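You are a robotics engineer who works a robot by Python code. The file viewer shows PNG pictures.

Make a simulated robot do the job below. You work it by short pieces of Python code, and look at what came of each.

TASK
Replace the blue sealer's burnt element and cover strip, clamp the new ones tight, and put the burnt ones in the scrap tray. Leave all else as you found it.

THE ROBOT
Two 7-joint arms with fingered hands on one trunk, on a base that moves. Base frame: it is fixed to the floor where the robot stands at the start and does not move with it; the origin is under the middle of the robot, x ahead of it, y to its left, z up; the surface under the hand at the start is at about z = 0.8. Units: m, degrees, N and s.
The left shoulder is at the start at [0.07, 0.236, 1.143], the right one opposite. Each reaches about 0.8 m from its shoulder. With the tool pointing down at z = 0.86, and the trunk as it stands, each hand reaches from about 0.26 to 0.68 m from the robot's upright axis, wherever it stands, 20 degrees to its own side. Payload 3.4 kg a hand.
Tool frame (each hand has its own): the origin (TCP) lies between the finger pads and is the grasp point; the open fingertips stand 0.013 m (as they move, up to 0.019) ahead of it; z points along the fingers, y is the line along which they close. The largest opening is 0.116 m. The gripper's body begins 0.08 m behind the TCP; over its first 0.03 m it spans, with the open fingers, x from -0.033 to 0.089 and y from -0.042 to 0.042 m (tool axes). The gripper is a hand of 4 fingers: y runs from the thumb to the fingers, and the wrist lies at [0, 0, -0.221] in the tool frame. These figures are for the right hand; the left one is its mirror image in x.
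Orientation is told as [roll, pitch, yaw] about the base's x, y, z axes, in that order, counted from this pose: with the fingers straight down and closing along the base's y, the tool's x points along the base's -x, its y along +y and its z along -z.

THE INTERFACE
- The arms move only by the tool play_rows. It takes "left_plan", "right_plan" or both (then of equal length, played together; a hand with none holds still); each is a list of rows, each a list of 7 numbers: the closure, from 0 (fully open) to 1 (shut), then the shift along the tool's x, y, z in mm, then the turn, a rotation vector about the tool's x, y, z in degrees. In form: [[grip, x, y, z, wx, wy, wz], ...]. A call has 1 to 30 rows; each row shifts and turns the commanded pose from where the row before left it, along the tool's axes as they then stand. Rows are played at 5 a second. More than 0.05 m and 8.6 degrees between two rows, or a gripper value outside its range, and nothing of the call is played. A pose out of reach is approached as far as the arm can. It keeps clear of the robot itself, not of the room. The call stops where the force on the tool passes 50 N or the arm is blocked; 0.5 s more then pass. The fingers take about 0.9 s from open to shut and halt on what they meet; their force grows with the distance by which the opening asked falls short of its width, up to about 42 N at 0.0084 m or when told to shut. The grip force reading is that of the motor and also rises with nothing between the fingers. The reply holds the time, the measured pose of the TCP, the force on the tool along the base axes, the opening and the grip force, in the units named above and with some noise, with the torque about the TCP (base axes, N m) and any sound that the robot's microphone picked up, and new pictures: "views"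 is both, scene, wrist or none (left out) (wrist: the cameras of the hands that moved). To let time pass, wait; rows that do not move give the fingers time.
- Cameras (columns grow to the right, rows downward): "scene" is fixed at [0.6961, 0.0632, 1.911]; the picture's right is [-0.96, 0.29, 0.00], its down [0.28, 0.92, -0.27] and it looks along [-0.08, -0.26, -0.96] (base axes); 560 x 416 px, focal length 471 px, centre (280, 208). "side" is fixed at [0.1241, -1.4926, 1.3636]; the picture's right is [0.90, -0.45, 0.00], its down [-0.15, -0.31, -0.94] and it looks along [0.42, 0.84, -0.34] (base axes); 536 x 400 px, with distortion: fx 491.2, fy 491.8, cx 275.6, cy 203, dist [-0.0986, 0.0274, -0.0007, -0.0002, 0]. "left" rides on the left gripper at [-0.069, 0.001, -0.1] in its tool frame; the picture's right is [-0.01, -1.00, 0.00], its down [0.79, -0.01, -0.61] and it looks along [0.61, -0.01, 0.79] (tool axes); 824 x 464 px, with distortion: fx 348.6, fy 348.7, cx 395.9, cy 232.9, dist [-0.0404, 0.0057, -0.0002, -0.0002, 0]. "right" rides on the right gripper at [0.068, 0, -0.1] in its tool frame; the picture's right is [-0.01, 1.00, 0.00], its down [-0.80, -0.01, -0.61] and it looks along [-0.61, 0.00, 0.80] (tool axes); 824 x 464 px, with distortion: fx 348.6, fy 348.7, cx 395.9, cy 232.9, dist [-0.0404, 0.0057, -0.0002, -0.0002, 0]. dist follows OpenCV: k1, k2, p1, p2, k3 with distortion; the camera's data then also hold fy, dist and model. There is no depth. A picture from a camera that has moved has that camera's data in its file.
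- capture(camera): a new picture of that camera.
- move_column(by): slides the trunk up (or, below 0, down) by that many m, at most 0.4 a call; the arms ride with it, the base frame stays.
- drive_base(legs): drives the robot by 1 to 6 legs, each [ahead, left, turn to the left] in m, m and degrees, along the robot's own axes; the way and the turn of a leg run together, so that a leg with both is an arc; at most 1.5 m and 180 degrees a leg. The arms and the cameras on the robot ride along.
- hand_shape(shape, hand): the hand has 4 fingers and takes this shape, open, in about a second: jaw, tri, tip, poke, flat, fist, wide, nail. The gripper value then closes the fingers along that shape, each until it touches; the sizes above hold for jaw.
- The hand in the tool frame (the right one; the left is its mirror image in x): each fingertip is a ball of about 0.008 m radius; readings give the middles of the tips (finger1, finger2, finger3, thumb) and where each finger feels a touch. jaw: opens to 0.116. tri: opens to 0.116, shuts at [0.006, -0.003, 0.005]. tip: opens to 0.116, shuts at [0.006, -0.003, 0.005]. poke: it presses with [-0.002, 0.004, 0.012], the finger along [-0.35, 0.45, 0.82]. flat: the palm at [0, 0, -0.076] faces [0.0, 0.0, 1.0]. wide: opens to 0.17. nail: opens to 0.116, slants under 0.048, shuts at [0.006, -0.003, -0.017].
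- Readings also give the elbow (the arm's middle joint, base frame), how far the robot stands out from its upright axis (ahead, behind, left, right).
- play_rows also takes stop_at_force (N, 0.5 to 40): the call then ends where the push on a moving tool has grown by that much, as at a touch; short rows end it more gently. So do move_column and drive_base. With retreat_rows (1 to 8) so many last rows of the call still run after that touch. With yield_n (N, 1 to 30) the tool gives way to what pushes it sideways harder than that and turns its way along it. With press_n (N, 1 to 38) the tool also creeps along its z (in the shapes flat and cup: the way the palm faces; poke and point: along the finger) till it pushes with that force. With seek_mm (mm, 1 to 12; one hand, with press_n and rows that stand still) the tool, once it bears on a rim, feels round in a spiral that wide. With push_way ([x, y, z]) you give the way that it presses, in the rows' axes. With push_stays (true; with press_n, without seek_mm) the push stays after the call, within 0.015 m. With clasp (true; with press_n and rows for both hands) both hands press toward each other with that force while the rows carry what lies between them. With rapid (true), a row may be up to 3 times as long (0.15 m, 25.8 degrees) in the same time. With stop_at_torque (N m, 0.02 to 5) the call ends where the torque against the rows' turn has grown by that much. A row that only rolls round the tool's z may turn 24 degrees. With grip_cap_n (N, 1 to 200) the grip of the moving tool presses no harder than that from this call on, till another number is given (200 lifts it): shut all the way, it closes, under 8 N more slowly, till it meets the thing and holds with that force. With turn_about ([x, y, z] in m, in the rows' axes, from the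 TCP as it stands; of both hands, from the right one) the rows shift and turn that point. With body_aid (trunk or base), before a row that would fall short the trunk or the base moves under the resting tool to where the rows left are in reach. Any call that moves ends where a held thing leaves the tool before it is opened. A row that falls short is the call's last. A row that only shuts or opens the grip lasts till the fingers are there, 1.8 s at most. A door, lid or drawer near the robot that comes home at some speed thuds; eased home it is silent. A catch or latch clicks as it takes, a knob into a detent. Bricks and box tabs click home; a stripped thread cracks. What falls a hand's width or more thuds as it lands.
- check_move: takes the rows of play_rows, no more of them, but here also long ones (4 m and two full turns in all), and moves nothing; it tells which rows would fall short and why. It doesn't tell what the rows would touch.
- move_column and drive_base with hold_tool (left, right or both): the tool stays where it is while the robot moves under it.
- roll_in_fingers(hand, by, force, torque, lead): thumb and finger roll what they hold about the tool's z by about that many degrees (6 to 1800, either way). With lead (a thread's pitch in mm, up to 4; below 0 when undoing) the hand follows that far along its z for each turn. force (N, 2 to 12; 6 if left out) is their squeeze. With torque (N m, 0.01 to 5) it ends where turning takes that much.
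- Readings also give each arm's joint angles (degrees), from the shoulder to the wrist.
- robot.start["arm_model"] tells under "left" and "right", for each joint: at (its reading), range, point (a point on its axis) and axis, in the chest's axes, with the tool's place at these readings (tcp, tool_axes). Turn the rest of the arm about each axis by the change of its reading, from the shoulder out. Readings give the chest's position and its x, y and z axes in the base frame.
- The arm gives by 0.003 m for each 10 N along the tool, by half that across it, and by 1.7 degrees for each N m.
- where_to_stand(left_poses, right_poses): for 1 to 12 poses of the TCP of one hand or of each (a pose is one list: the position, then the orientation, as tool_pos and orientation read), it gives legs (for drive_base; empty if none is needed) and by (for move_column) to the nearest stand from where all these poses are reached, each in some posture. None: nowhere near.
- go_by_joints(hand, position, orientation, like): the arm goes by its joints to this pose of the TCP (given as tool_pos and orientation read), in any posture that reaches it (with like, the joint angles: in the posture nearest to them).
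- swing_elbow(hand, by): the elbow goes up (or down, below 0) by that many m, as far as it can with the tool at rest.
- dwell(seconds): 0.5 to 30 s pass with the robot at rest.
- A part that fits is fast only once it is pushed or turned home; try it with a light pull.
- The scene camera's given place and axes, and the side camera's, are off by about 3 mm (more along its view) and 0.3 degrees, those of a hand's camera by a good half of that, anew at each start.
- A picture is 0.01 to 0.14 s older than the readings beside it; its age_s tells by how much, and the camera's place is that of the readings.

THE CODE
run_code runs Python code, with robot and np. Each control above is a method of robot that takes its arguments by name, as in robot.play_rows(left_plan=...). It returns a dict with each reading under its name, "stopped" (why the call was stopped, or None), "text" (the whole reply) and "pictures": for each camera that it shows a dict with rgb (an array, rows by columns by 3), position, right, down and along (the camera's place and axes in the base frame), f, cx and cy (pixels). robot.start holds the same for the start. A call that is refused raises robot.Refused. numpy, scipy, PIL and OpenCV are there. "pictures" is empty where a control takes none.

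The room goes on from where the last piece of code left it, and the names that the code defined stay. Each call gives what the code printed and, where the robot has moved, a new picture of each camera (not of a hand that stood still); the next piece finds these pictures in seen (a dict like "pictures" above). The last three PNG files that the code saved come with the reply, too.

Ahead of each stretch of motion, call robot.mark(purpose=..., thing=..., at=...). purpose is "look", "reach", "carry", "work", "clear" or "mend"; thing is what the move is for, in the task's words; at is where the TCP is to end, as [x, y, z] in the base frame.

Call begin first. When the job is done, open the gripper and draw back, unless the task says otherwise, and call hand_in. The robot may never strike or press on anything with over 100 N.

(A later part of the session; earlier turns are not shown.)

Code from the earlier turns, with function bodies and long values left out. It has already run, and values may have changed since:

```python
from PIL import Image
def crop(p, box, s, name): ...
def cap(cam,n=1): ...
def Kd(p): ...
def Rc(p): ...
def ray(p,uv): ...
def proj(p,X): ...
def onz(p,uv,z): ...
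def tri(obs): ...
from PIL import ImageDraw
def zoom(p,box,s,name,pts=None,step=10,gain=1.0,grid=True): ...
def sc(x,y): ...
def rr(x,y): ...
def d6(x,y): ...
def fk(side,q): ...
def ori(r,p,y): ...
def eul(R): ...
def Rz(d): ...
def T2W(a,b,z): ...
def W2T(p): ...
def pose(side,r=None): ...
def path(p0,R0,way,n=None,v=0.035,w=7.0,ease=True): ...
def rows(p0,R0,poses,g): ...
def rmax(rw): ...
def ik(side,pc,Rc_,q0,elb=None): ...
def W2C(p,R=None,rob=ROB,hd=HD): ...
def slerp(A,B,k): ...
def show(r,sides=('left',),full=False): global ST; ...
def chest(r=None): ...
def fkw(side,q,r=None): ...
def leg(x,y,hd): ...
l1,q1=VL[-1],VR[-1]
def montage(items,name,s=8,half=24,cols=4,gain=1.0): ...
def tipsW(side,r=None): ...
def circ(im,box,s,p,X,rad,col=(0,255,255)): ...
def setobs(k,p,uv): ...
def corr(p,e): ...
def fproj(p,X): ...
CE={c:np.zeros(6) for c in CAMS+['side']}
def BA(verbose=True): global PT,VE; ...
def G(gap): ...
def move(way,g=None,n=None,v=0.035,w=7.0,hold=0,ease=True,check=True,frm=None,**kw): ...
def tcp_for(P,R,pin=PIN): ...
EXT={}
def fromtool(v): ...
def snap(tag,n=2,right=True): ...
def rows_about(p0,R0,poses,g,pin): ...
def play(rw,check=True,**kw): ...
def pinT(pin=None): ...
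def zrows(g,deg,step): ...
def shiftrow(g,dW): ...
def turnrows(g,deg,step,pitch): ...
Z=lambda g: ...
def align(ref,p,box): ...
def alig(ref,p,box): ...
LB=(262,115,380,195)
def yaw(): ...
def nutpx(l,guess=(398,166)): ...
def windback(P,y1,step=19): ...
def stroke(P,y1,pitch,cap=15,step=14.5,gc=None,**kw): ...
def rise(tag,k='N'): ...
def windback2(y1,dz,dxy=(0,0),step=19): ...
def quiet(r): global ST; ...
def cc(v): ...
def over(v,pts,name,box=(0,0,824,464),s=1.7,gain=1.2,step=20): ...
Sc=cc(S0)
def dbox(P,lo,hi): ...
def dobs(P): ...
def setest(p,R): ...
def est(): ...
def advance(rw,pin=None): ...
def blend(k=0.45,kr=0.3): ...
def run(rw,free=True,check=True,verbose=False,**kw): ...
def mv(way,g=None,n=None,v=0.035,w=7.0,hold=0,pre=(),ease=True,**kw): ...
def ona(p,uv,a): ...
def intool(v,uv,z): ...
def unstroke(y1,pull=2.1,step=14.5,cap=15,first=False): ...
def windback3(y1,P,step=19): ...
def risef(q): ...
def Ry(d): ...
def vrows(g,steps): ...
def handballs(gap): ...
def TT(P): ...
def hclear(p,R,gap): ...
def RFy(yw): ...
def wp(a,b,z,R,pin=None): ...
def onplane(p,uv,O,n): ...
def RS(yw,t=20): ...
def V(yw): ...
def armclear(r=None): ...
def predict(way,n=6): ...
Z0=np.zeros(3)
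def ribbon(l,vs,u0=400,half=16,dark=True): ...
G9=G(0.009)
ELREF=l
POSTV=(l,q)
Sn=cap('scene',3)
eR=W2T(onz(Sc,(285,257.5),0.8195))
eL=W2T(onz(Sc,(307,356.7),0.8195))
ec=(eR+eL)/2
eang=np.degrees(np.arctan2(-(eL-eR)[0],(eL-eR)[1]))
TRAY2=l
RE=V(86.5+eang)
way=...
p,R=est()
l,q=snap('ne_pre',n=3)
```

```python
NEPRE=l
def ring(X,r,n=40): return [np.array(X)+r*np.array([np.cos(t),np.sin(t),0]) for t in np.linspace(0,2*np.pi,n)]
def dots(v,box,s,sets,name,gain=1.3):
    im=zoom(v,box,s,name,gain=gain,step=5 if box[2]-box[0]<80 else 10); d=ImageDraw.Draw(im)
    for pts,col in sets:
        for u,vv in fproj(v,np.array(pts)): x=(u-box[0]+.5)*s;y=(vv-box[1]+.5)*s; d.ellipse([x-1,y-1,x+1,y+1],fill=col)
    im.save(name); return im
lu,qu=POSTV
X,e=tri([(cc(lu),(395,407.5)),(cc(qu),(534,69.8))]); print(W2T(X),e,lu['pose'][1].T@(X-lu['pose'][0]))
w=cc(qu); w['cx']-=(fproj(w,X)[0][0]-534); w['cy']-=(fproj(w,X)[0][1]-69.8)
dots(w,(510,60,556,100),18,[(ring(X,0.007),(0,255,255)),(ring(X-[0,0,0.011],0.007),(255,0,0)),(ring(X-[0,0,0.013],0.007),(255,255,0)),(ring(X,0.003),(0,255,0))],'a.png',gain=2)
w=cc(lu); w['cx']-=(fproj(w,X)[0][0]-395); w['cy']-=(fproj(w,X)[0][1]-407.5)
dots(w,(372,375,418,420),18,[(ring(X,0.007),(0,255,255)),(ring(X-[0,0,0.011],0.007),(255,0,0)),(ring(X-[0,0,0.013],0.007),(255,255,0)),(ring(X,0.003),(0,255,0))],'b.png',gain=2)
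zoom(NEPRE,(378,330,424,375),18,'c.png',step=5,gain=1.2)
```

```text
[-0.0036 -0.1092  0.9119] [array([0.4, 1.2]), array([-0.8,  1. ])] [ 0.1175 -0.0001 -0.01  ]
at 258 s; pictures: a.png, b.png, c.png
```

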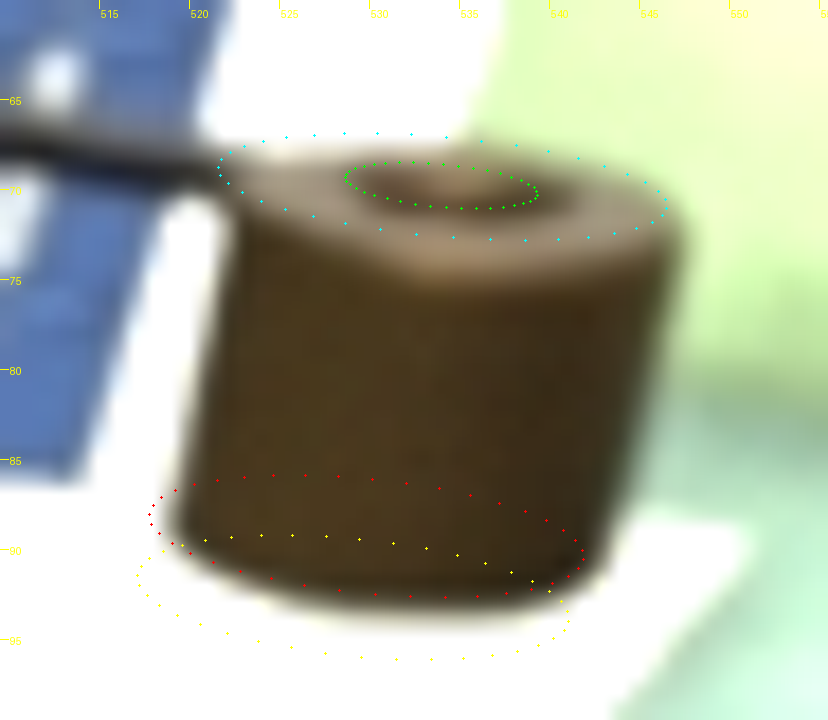

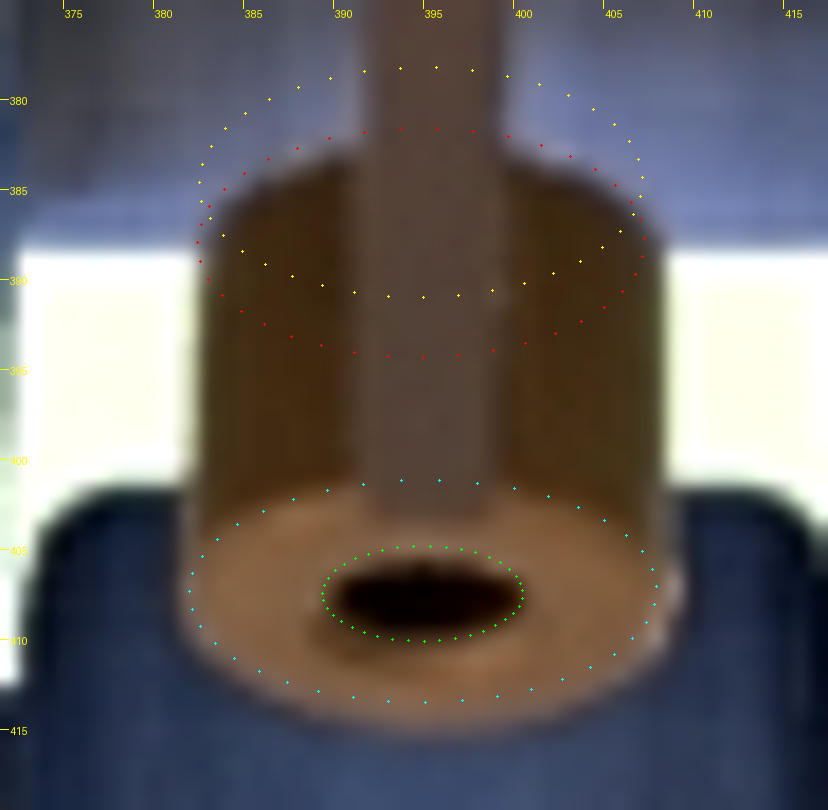

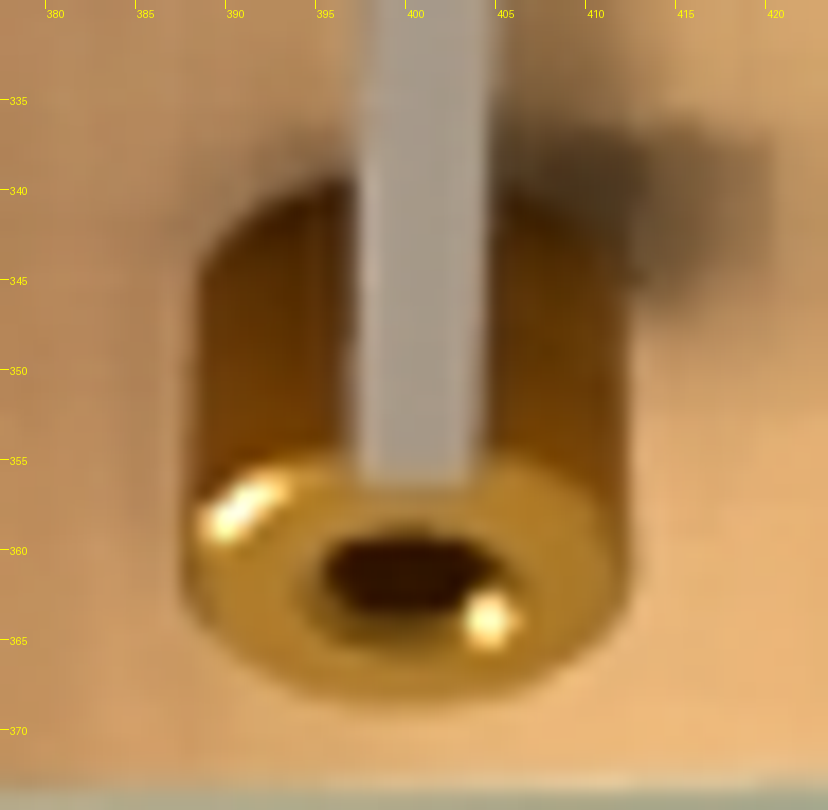

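```python
def ribbon2(l,vs,uf,half=14):
    """new ribbon: grey on orange, by blue/red ratio"""
    a=l['rgb'].astype(float); g=(a[...,2]+3)/(a[...,0]+3); out=[]
    for v in vs:
        u0=int(round(uf(v))); row=g[v-3:v+4,u0-half:u0+half+1].mean(0); th=(np.median(np.r_[row[:4],row[-4:]])+np.sort(row)[-4:].mean())/2
        i=np.where(row>th)[0]; a_,b=i[0],i[-1]; ua=a_-(row[a_]-th)/(row[a_]-row[a_-1]); ub=b+(row[b]-th)/(row[b]-row[b+1]); out.append((u0-half+(ua+ub)/2,v,ub-ua))
    return np.array(out)
def camtool():
    v={'position':EXT['left'][0],'right':EXT['left'][1][0],'down':EXT['left'][1][1],'along':EXT['left'][1][2]}; v.update({k:l1[k] for k in('f','fy','cx','cy','dist')}); return corr(v,CE['left'])
CT=camtool(); print(CT['position'])
def tz(uv,z): return onz(CT,uv,z)
rb=ribbon2(NEPRE,[10,50,100,150,200,250,300,325],lambda v:411-0.03*v); print(rb)
pts=np.array([tz(uv[:2],0.0128) for uv in rb]); k=np.polyfit(pts[:,0],pts[:,1],1); print(pts[:,:2].T*1000,'slope',np.degrees(k[0]),'y0',k[1]*1000,'eye',tz((400.1,361.7),0.0128)*1000)
ro=ribbon(ELREF,[10,50,100,150,245,260,340,370],u0=399,half=15); po=np.array([tz(uv[:2],-0.0104) for uv in ro]); ko=np.polyfit(po[:,0],po[:,1],1); print(ro.T,po[:,:2].T*1000,np.degrees(ko[0]),ko[1]*1000,'eye old',tz((395.1,408.7),-0.0104)*1000)
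```

```text
[-0.0708  0.0018 -0.1006]
[[411.0005  10.      13.9805]
 [409.8139  50.      12.8411]
 [408.2656 100.      11.4065]
 [406.5273 150.      11.7132]
 [405.0415 200.      10.4278]
 [403.6204 250.       9.3227]
 [402.2531 300.       7.9017]
 [401.5948 325.       7.1009]]
[[-62.3786 -52.1883 -37.6704 -20.6376  -0.2742  24.6381  55.9907  74.9791]
 [ -2.704   -2.708   -2.6974  -2.6245  -2.6397  -2.6928  -2.7935  -2.8706]] slope -0.061638232288197654 y0 -2.718674132668013 eye [108.3422  -2.7072  12.8   ]
[[402.7814 402.083  401.0528 399.9521 398.3518 397.5335 396.3116 395.8022]
 [ 10.      50.     100.     150.     245.     260.     340.     370.    ]
 [ 18.328   17.3915  15.8938  14.5157  12.1132  12.4167   9.0282   8.2235]] [[-64.0849 -55.9795 -44.4316 -30.8835   2.9486   9.6487  55.3168  78.6066]
 [  0.0437   0.0338   0.0578   0.1035   0.0476   0.2313   0.1374   0.1116]] 0.03870674990223973 0.09995659401653498 eye old [116.5187   0.0919 -10.4   ]
at 258 s; pictures: none, as the robot has not moved
```

```python
G8=G(0.009)
r=run([[G8,-4,-1.8,6,0,0,0],[G8,-3,-1.0,8,0,0,0],[G8,-1.2,0,6,0,0,0],[G8,0,0,3.2,0,0,0],Z(G8)],stop_at_force=2,verbose=True)
l,q=snap('ne_at',n=3)
rb=ribbon2(l,[10,50,100,150,245,260,340,370],lambda v:403-0.02*v,half=16); print(rb.T); print(ro.T)
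montage([(ELREF,(395,400),'old'),(l,(395,400),'new')],'a.png',s=14,half=24,cols=2,gain=1.3); zoom(q,(150,30,300,130),8,'b.png',gain=1.3)
```

```text
t 259.9 stopped None
left W [0.638, 0.0173, 0.8135] T [0.0536 0.3843 0.8135] [0.3, 0.1, 85.6] F [0.0, 0.2, -0.7] Tq [-0.02, 0.0, 0.0] gap 0.0089 gf 0.1
   q [36.8, 92.0, -66.4, 49.4, -68.8, 69.2, -32.0] elbow T [-0.1792  0.2123  1.1326] tips [[-0.0187, 0.0118, -0.0175], [0.0189, 0.0123, -0.0172], [0.0192, -0.013, -0.0167], [-0.0189, -0.0138, -0.0169]]
   left joints allow a turn about the tool's z of [140.0, -200.0]
   meas-est mm [-1.2 -0.1  1.3] deg [-0.08  0.22  0.01]
[[398.4856 398.0918 397.33   396.845  395.5029 395.5789 394.5158 394.1294]
 [ 10.      50.     100.     150.     245.     260.     340.     370.    ]
 [ 17.1415  16.2102  14.4787  13.0997  11.4448  10.4113   8.6571   7.8961]]
[[402.7814 402.083  401.0528 399.9521 398.3518 397.5335 396.3116 395.8022]
 [ 10.      50.     100.     150.     245.     260.     340.     370.    ]
 [ 18.328   17.3915  15.8938  14.5157  12.1132  12.4167   9.0282   8.2235]]
at 260 s; pictures: scene, left, side, a.png, b.png
```

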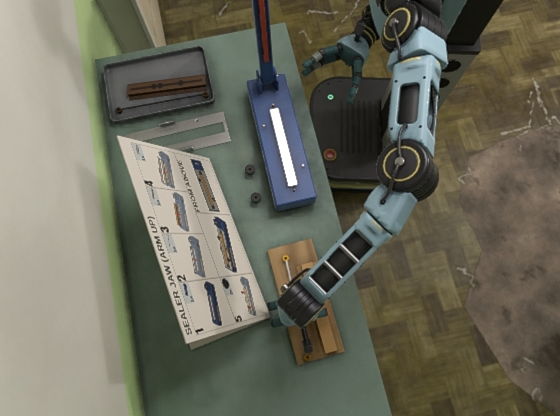

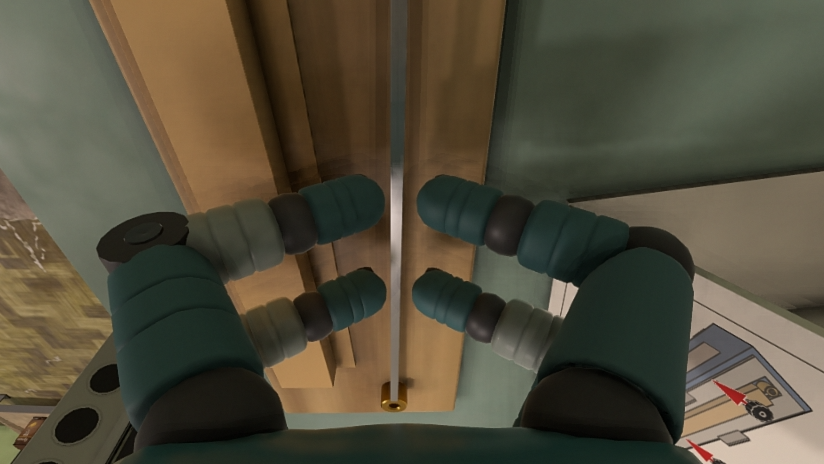

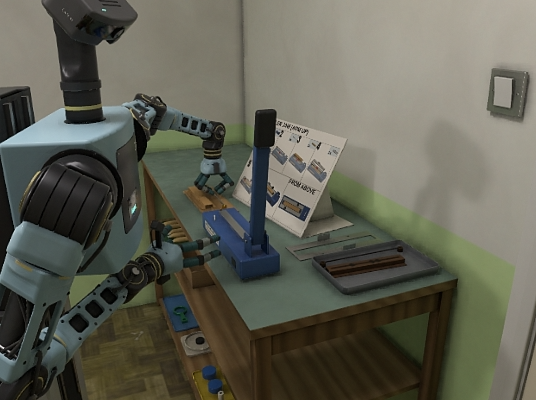

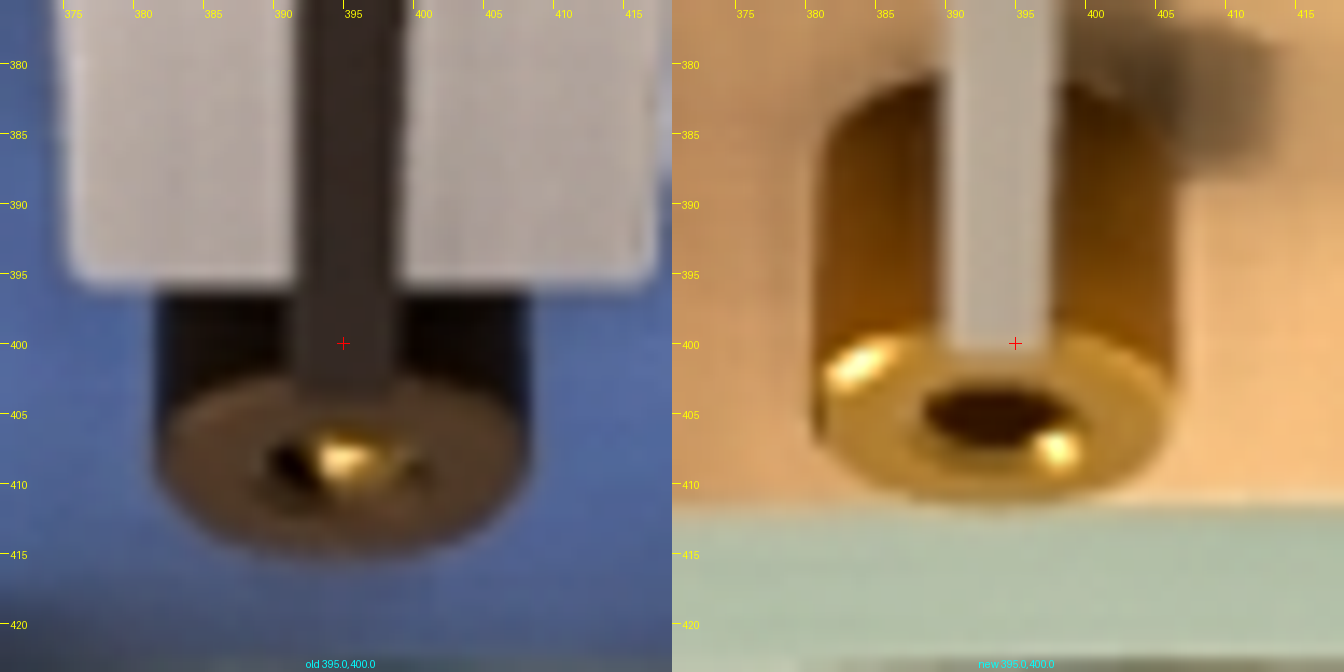

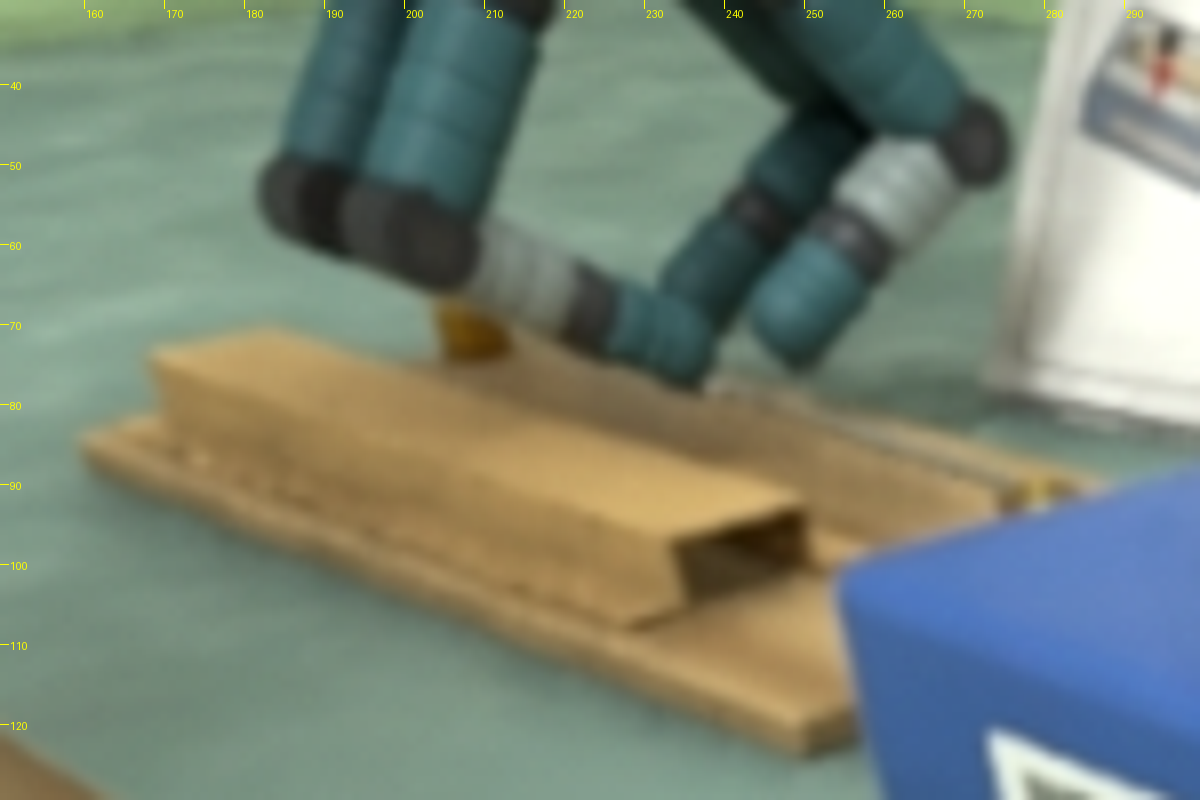

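```python
NEAT=(l,q)
qq=cap('right',6); qq.update({k:q[k] for k in('position','right','down','along','cam','pose')})
# tie the right view to known sealer points
def retie(q,obs):
    w=cc(q); d=np.mean([np.array(uv)-fproj(w,X)[0] for X,uv in obs],0); w['cx']+=d[0]; w['cy']+=d[1]; return w,d
W_=align(q1,qq,LB); print('shift vs q1',W_[:,2])
def rview(q):
    """right view with the pose fitted for q1, shifted by image alignment"""
    d=align(q1,q,LB)[:,2]; w=dict(q1['fit']); w['rgb']=q['rgb']; w['cx']+=d[0]; w['cy']+=d[1]; return w
wr=rview(qq); p,R=pose('left')
for z in (-0.0104,-0.007,-0.004,0.0):
    Xe=p+R@tz((393.6,405.3),z); Xl=Xe-R[:,0]*0.226; print(z,W2T(Xe),fproj(wr,[Xe,Xl,Xl-[0,0,0.011]]).round(1).tolist())
tp=tipsW('left'); print('tips',fproj(wr,tp).round(1).tolist())
zoom(wr,(195,55,295,105),13,'a.png',gain=1.3,step=5)
g=l['rgb'].astype(float)
for v in (10,100,150,340): print(v,g[v-3:v+4,386:412].mean(0).round().astype(int).T)
```

```text
shift vs q1 [1.2711 0.1388]
-0.0104 [0.051  0.2716 0.8241] [[274.4, 87.2], [204.3, 64.5], [206.2, 71.1]]
-0.007 [0.0509 0.2647 0.8207] [[277.6, 90.6], [206.6, 67.1], [208.5, 73.7]]
-0.004 [0.0508 0.2586 0.8177] [[280.5, 93.6], [208.7, 69.4], [210.6, 76.0]]
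0.0 [0.0507 0.2504 0.8137] [[284.3, 97.7], [211.4, 72.5], [213.4, 79.1]]
tips [[221.9, 69.3], [233.1, 73.2], [248.5, 70.5], [237.1, 66.7]]
10 [[78 79 85 83 87 91 82 81 82 80 79 78 78 79 79 79 79 79 80 80 82 77 78 80 74 75]
 [57 57 64 64 72 81 75 75 75 74 73 72 73 73 73 72 72 73 74 73 74 64 61 61 54 55]
 [34 34 41 43 54 67 64 64 65 63 62 62 61 62 62 61 61 62 63 62 61 48 41 39 33 33]]
100 [[69 75 75 73 73 72 65 63 63 63 62 60 60 62 62 62 62 64 67 69 76 77 78 73 71 72]
 [50 55 56 58 64 71 67 67 67 67 66 65 65 67 66 66 66 66 64 59 59 57 58 53 52 53]
 [28 33 35 39 50 61 59 59 59 60 59 57 58 59 58 59 58 58 53 43 39 34 35 32 31 31]]
150 [[85 86 86 83 73 62 59 59 58 58 58 57 57 58 58 59 60 64 67 76 77 76 74 72 75 77]
 [63 64 65 66 64 62 63 64 64 63 63 63 63 63 64 63 63 62 57 58 57 56 54 53 55 57]
 [41 42 44 47 50 51 55 56 56 56 56 56 55 56 56 56 55 51 41 39 35 35 33 33 34 36]]
340 [[149 151 153 150 144 142 138 138 137 136 136 137 134 110  98 103 102 104 107 112 126 144 151 156 159 165]
 [112 113 116 116 118 124 125 125 125 125 124 125 120  92  75  78  76  78  80  84  94 110 116 119 122 128]
 [ 73  74  77  82  91 106 111 112 112 111 111 110 103  70  49  49  47  48  50  52  60  72  76  78  80  85]]
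at 260 s; pictures: a.png
```

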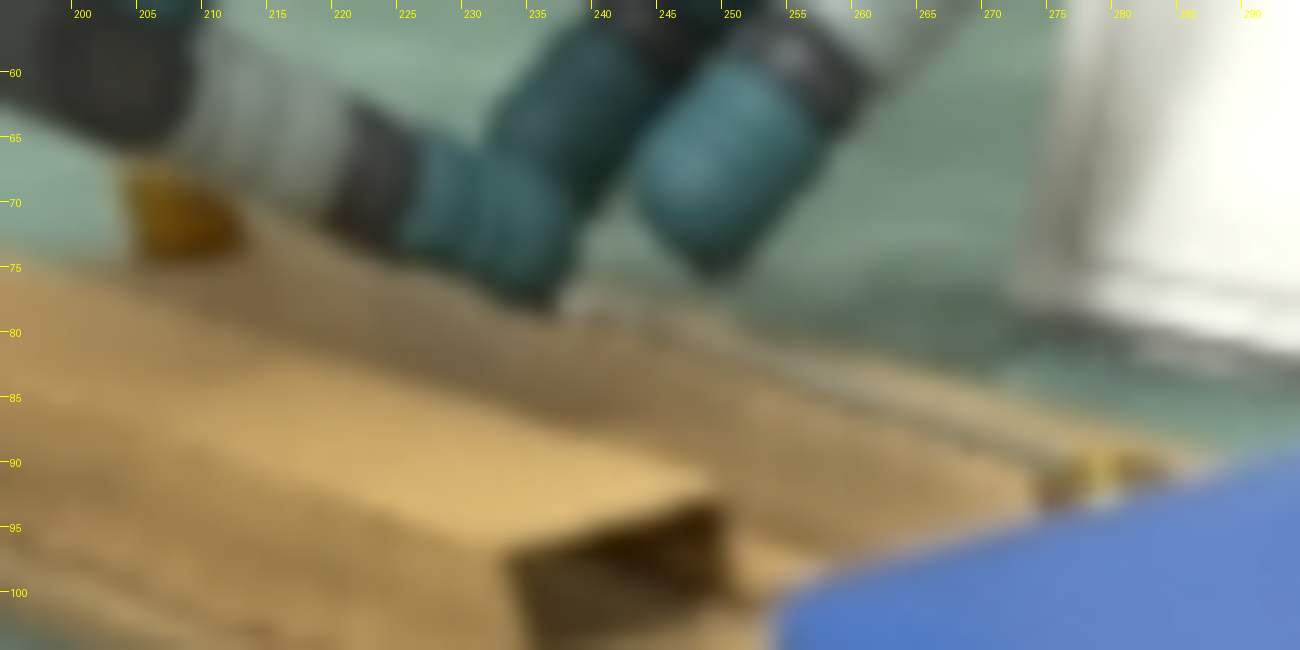

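```python
print(ribbon(POSTV[0],[10,50,100,150],u0=400,half=15).T)
r=run([[G8,2.0,0.9,4.2,0,0,0],Z(G8)],verbose=True)
l,q=snap('ne_at2',n=4)
def ribbon3(l,vs,uf,half=15):
    g=l['rgb'][...,2].astype(float); out=[]
    for v in vs:
        u0=int(round(uf(v))); row=g[v-3:v+4,u0-half:u0+half+1].mean(0); top=np.median(row[half-3:half+4]); 
        i=half
        while row[i-1]>(top+row[half-13:half-10].mean())/2: i-=1
        j=half
        while row[j+1]>(top+row[half+11:half+14].mean())/2: j+=1
        ta=(top+row[i-4:i-2].mean())/2; tb=(top+row[j+3:j+5].mean())/2
        ua=i-(row[i]-ta)/(row[i]-row[i-1]); ub=j+(row[j]-tb)/(row[j]-row[j+1]); out.append((u0-half+(ua+ub)/2,v,ub-ua))
    return np.array(out)
try: print(ribbon3(l,[10,50,100,150,340,370],lambda v:402-0.02*v).T)
except Exception as e: print(e)
montage([(POSTV[0],(395,400),'old'),(l,(395,400),'new')],'a.png',s=14,half=24,cols=2,gain=1.3); wr=rview(q); zoom(wr,(195,55,295,105),13,'b.png',gain=1.3,step=5)
```

```text
[[401.855  401.1188 400.4516 399.6332]
 [ 10.      50.     100.     150.    ]
 [ 18.2259  16.9237  15.6378  14.1515]]
t 260.4 stopped None
left W [0.6378, 0.0148, 0.8089] T [0.0536 0.3818 0.8089] [0.2, 0.0, 85.6] F [0.0, 0.2, 0.6] Tq [0.01, 0.0, 0.0] gap 0.0089 gf 0.0
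   q [36.3, 92.1, -66.9, 50.1, -68.2, 68.3, -31.7] elbow T [-0.1779  0.2089  1.1343] tips [[-0.0187, 0.0118, -0.0175], [0.0189, 0.0123, -0.0172], [0.0192, -0.013, -0.0167], [-0.0189, -0.0138, -0.0169]]
   left joints allow a turn about the tool's z of [140.0, -200.0]
   meas-est mm [ 0.2 -0.6  0.3] deg [0.03 0.04 0.01]
[[400.2461 399.8997 399.3025 399.0399 395.9663 395.3253]
 [ 10.      50.     100.     150.     340.     370.    ]
 [ 18.0422  17.6173  15.7586  14.2536   9.0794   8.6506]]
at 260 s; pictures: scene, left, side, a.png, b.png
```

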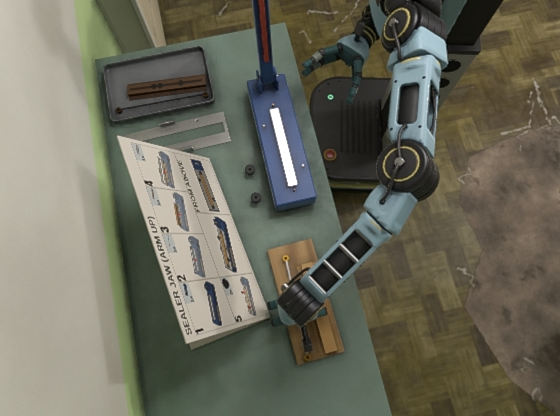

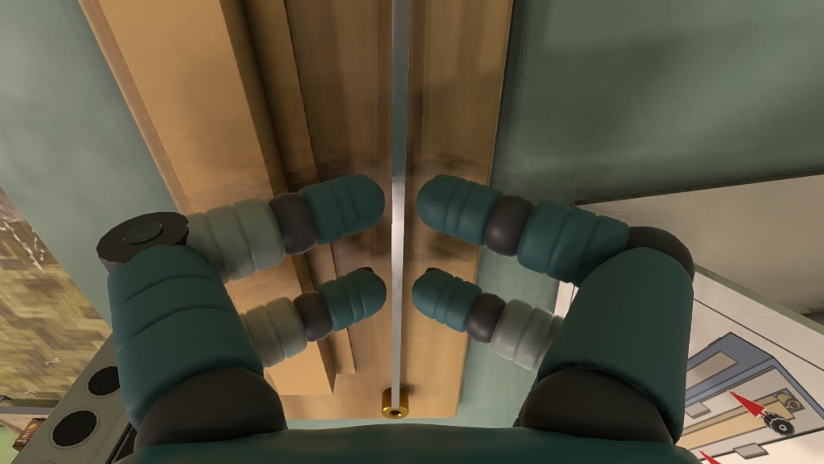

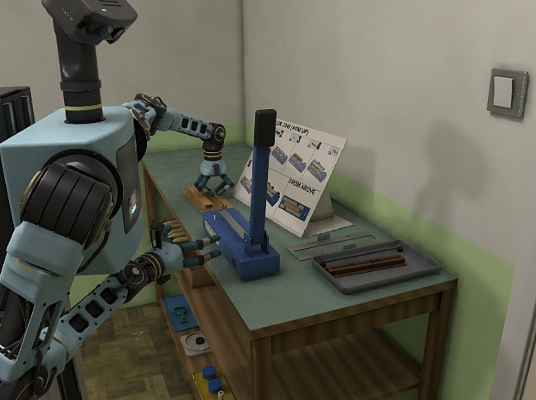

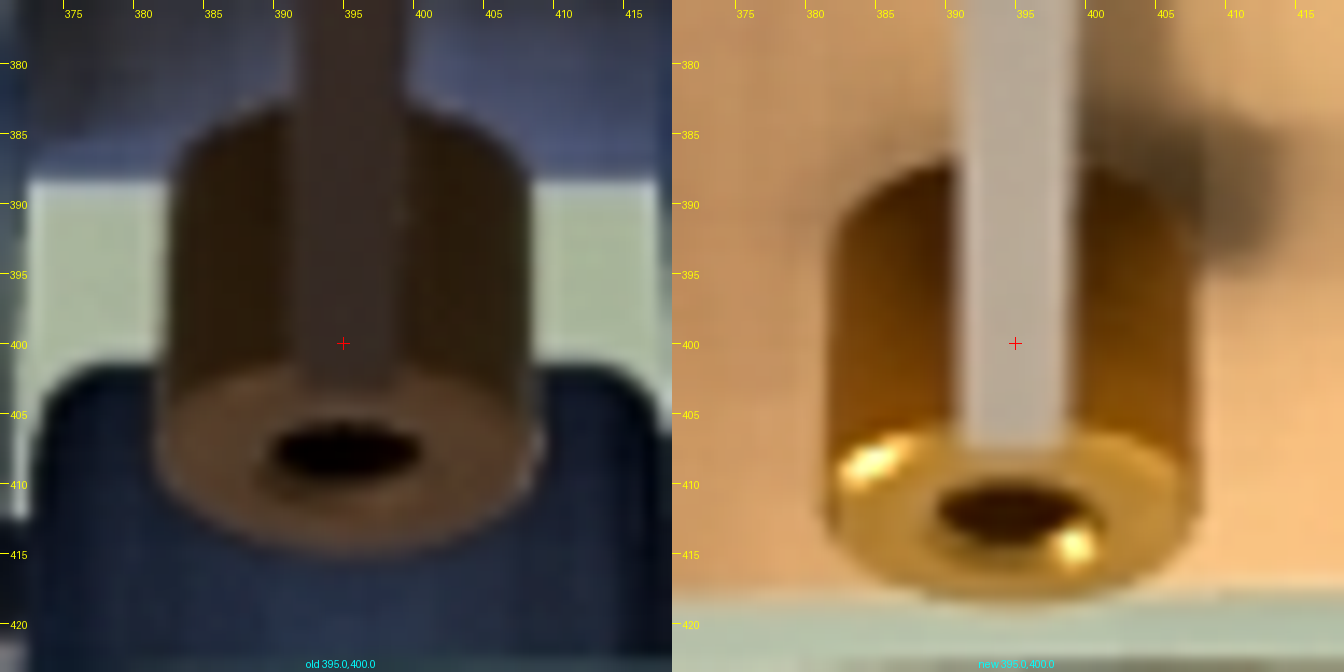

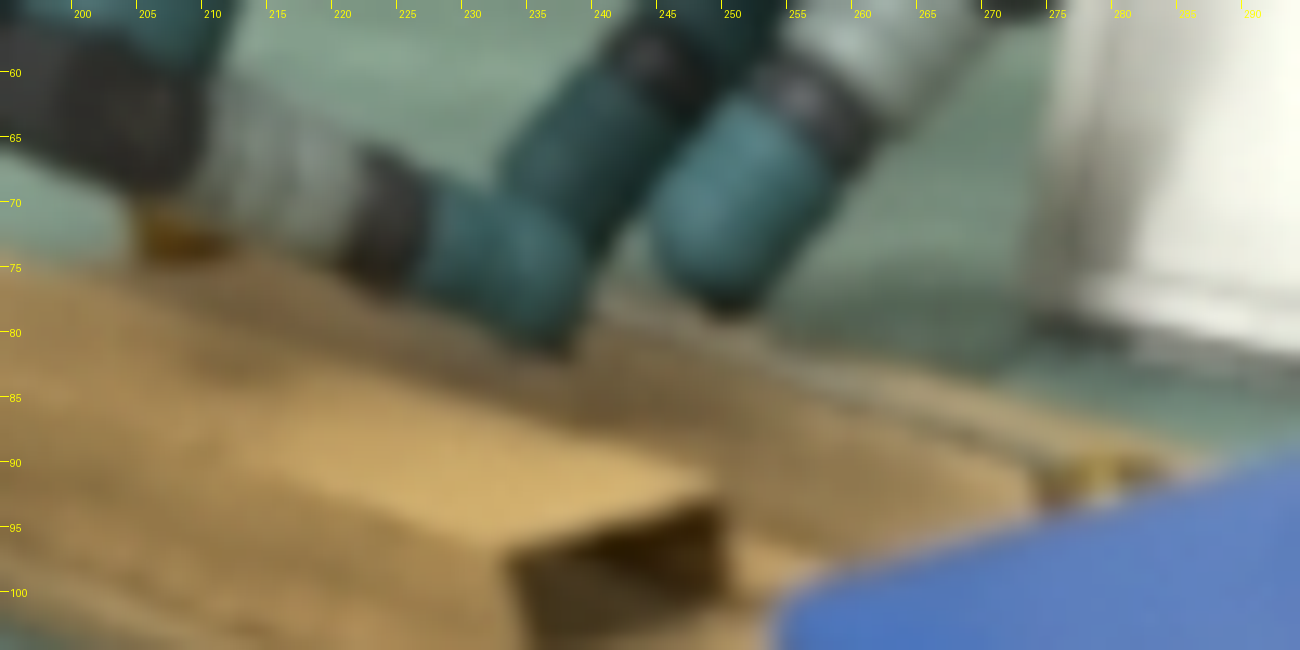

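```python
import inspect
l,q=snap('ne_pre2',3)
print(W2T(est()[0]), eul(est()[1]))
Image.fromarray(l['rgb']).resize((1648,928)).save('/tmp/a.png')
Image.fromarray(q['rgb']).resize((1648,928)).save('/tmp/b.png')
Image.fromarray(ELREF['rgb'] if isinstance(ELREF,dict) else ELREF[0]['rgb']).resize((1648,928)).save('/tmp/c.png')
```

```text
[0.0535 0.3821 0.8087] [ 0.1671  0.021  85.5929]
at 260 s; pictures: a.png, b.png, c.png
```

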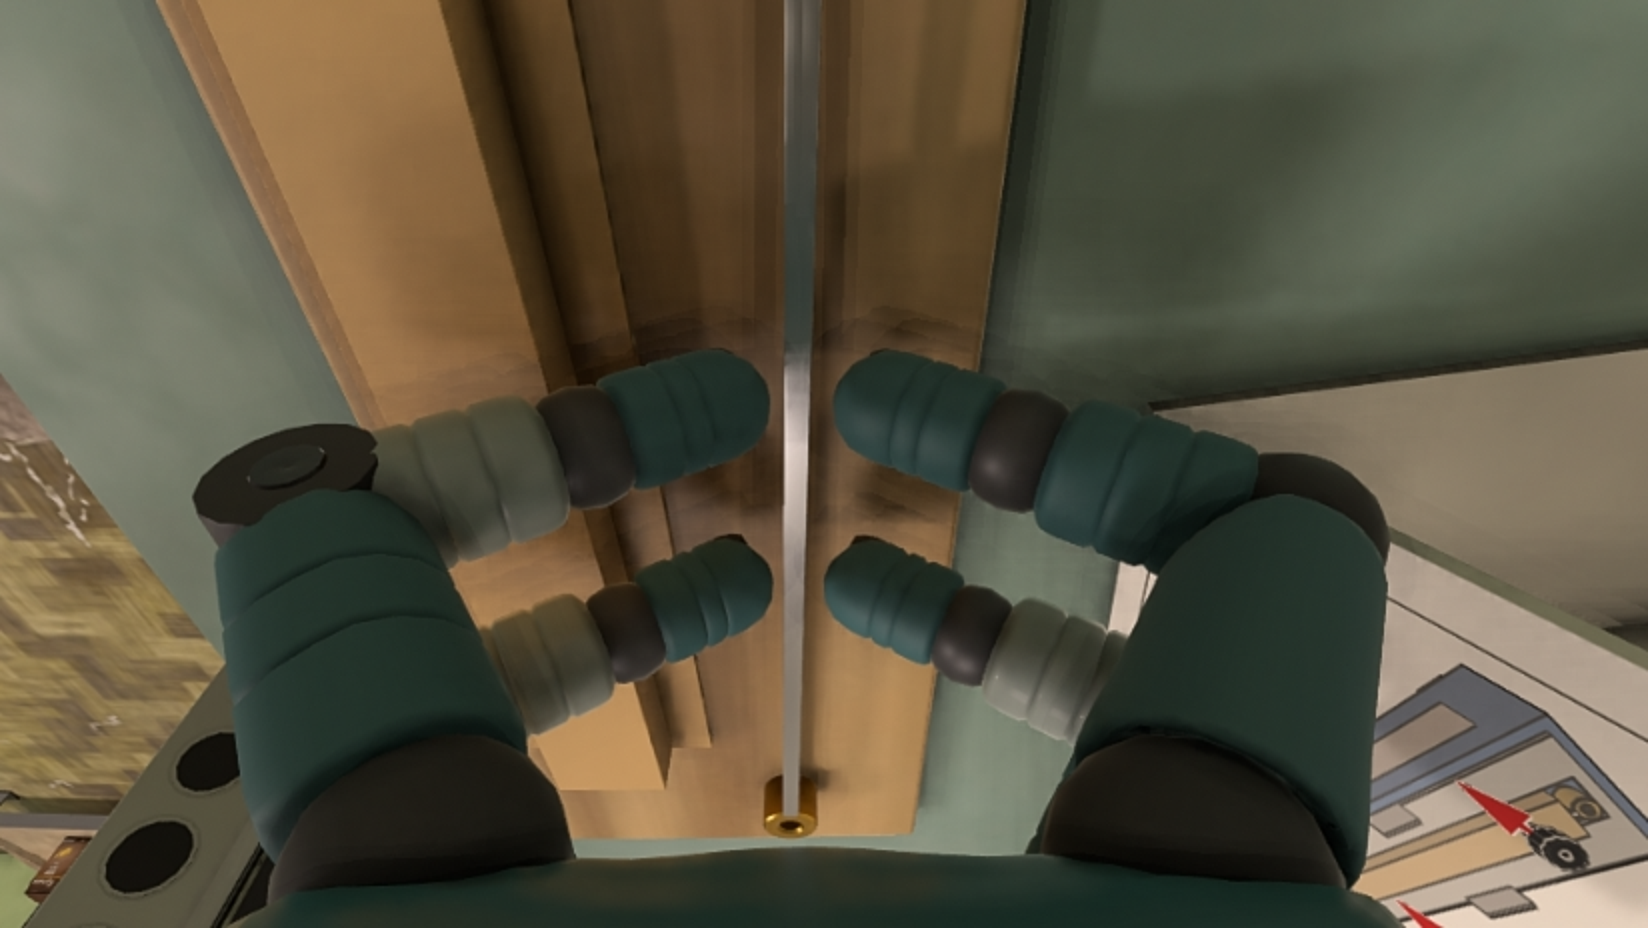

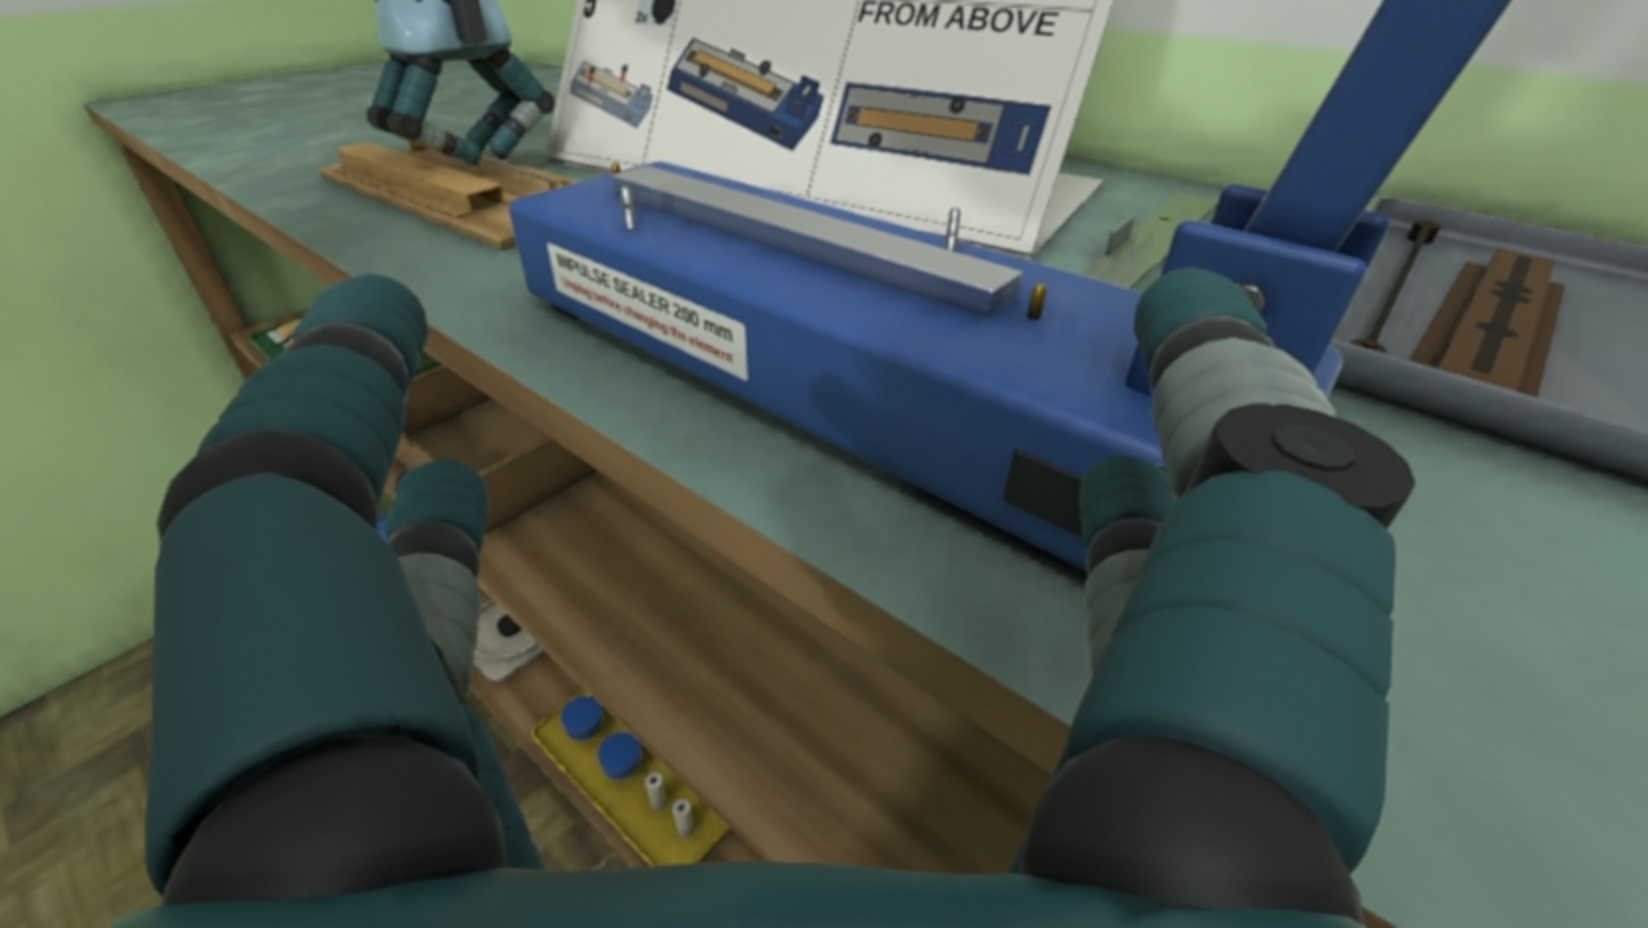

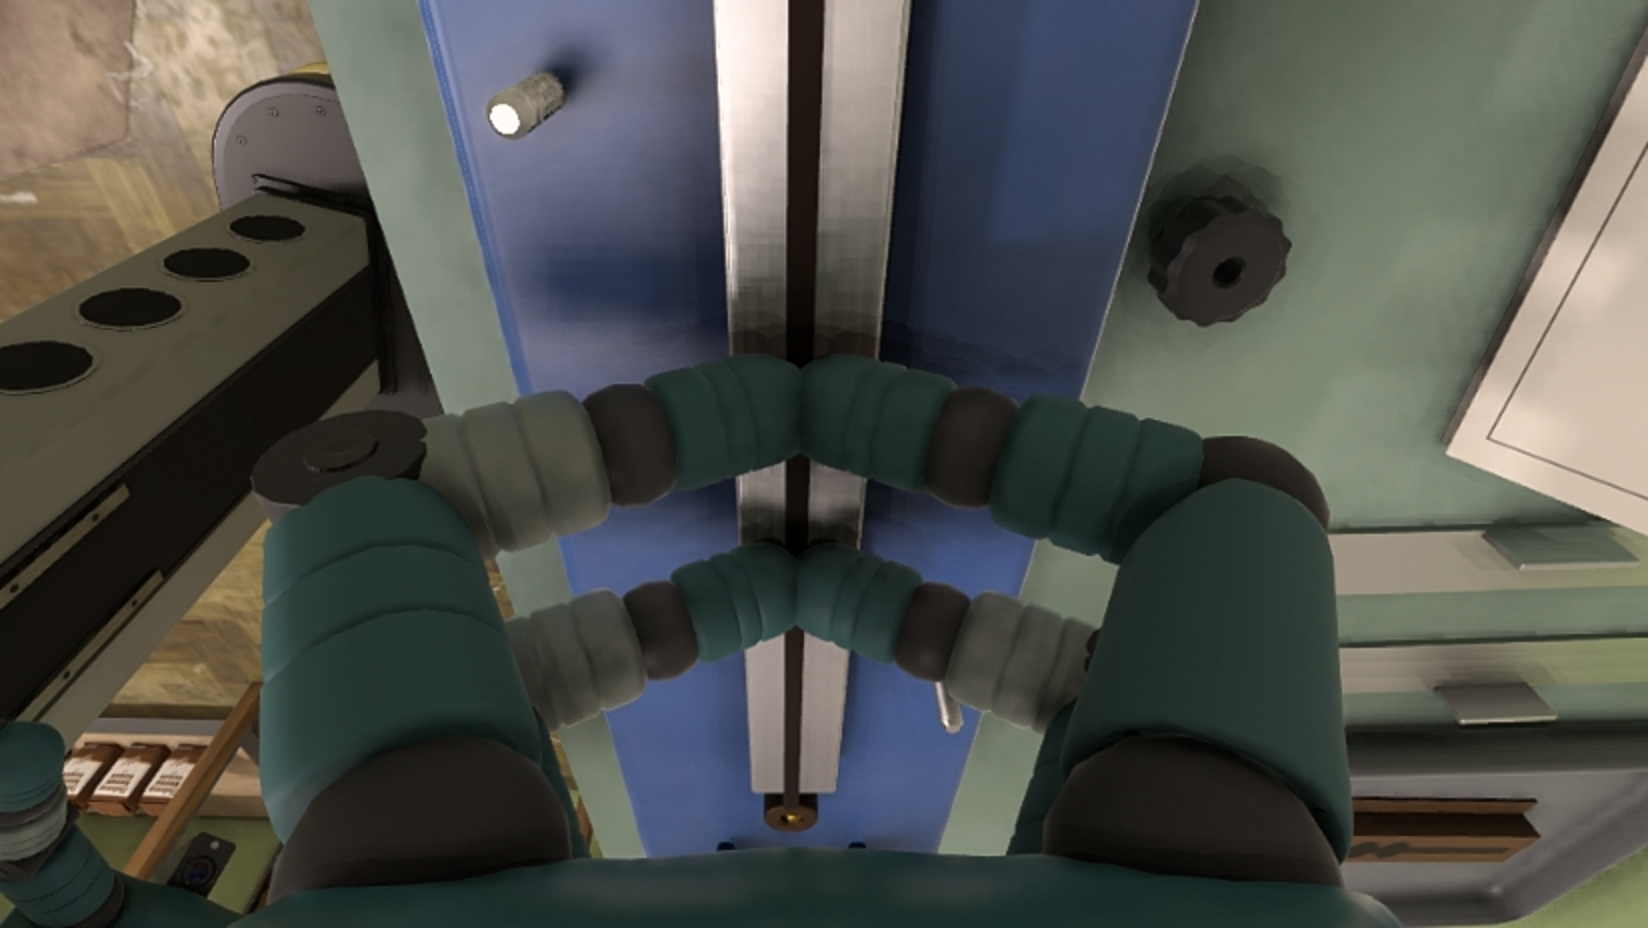

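```python
p,R=est()
robot.mark(purpose='reach',thing='new element',at=[float(x) for x in p])
r=run([Z(1.0)]*4,grip_cap_n=20,check=False)
l,q=snap('ne_shut',2)
print(r['left_finger_gap'],r['left_fingertips'])
Image.fromarray(l['rgb']).resize((1648,928)).save('/tmp/a.png')
```

```text
t 262.1 None pin [ 53.9 400.9 804.3] [0.2, 0.0, 85.6] F [-0.02, -0.14, 0.86] Tq [0.03, 0.03, -0.02] gf 12.1 q4 50.1 []
   meas-est mm [ 0.1 -0.2  0.6] deg [0.02 0.03 0.01]
0.0 [[-0.0182, 0.0063, -0.0176], [0.0186, 0.0045, -0.0184], [0.019, -0.0059, -0.0181], [-0.0189, -0.006, -0.0175]]
at 262 s; pictures: scene, left, side, a.png
```

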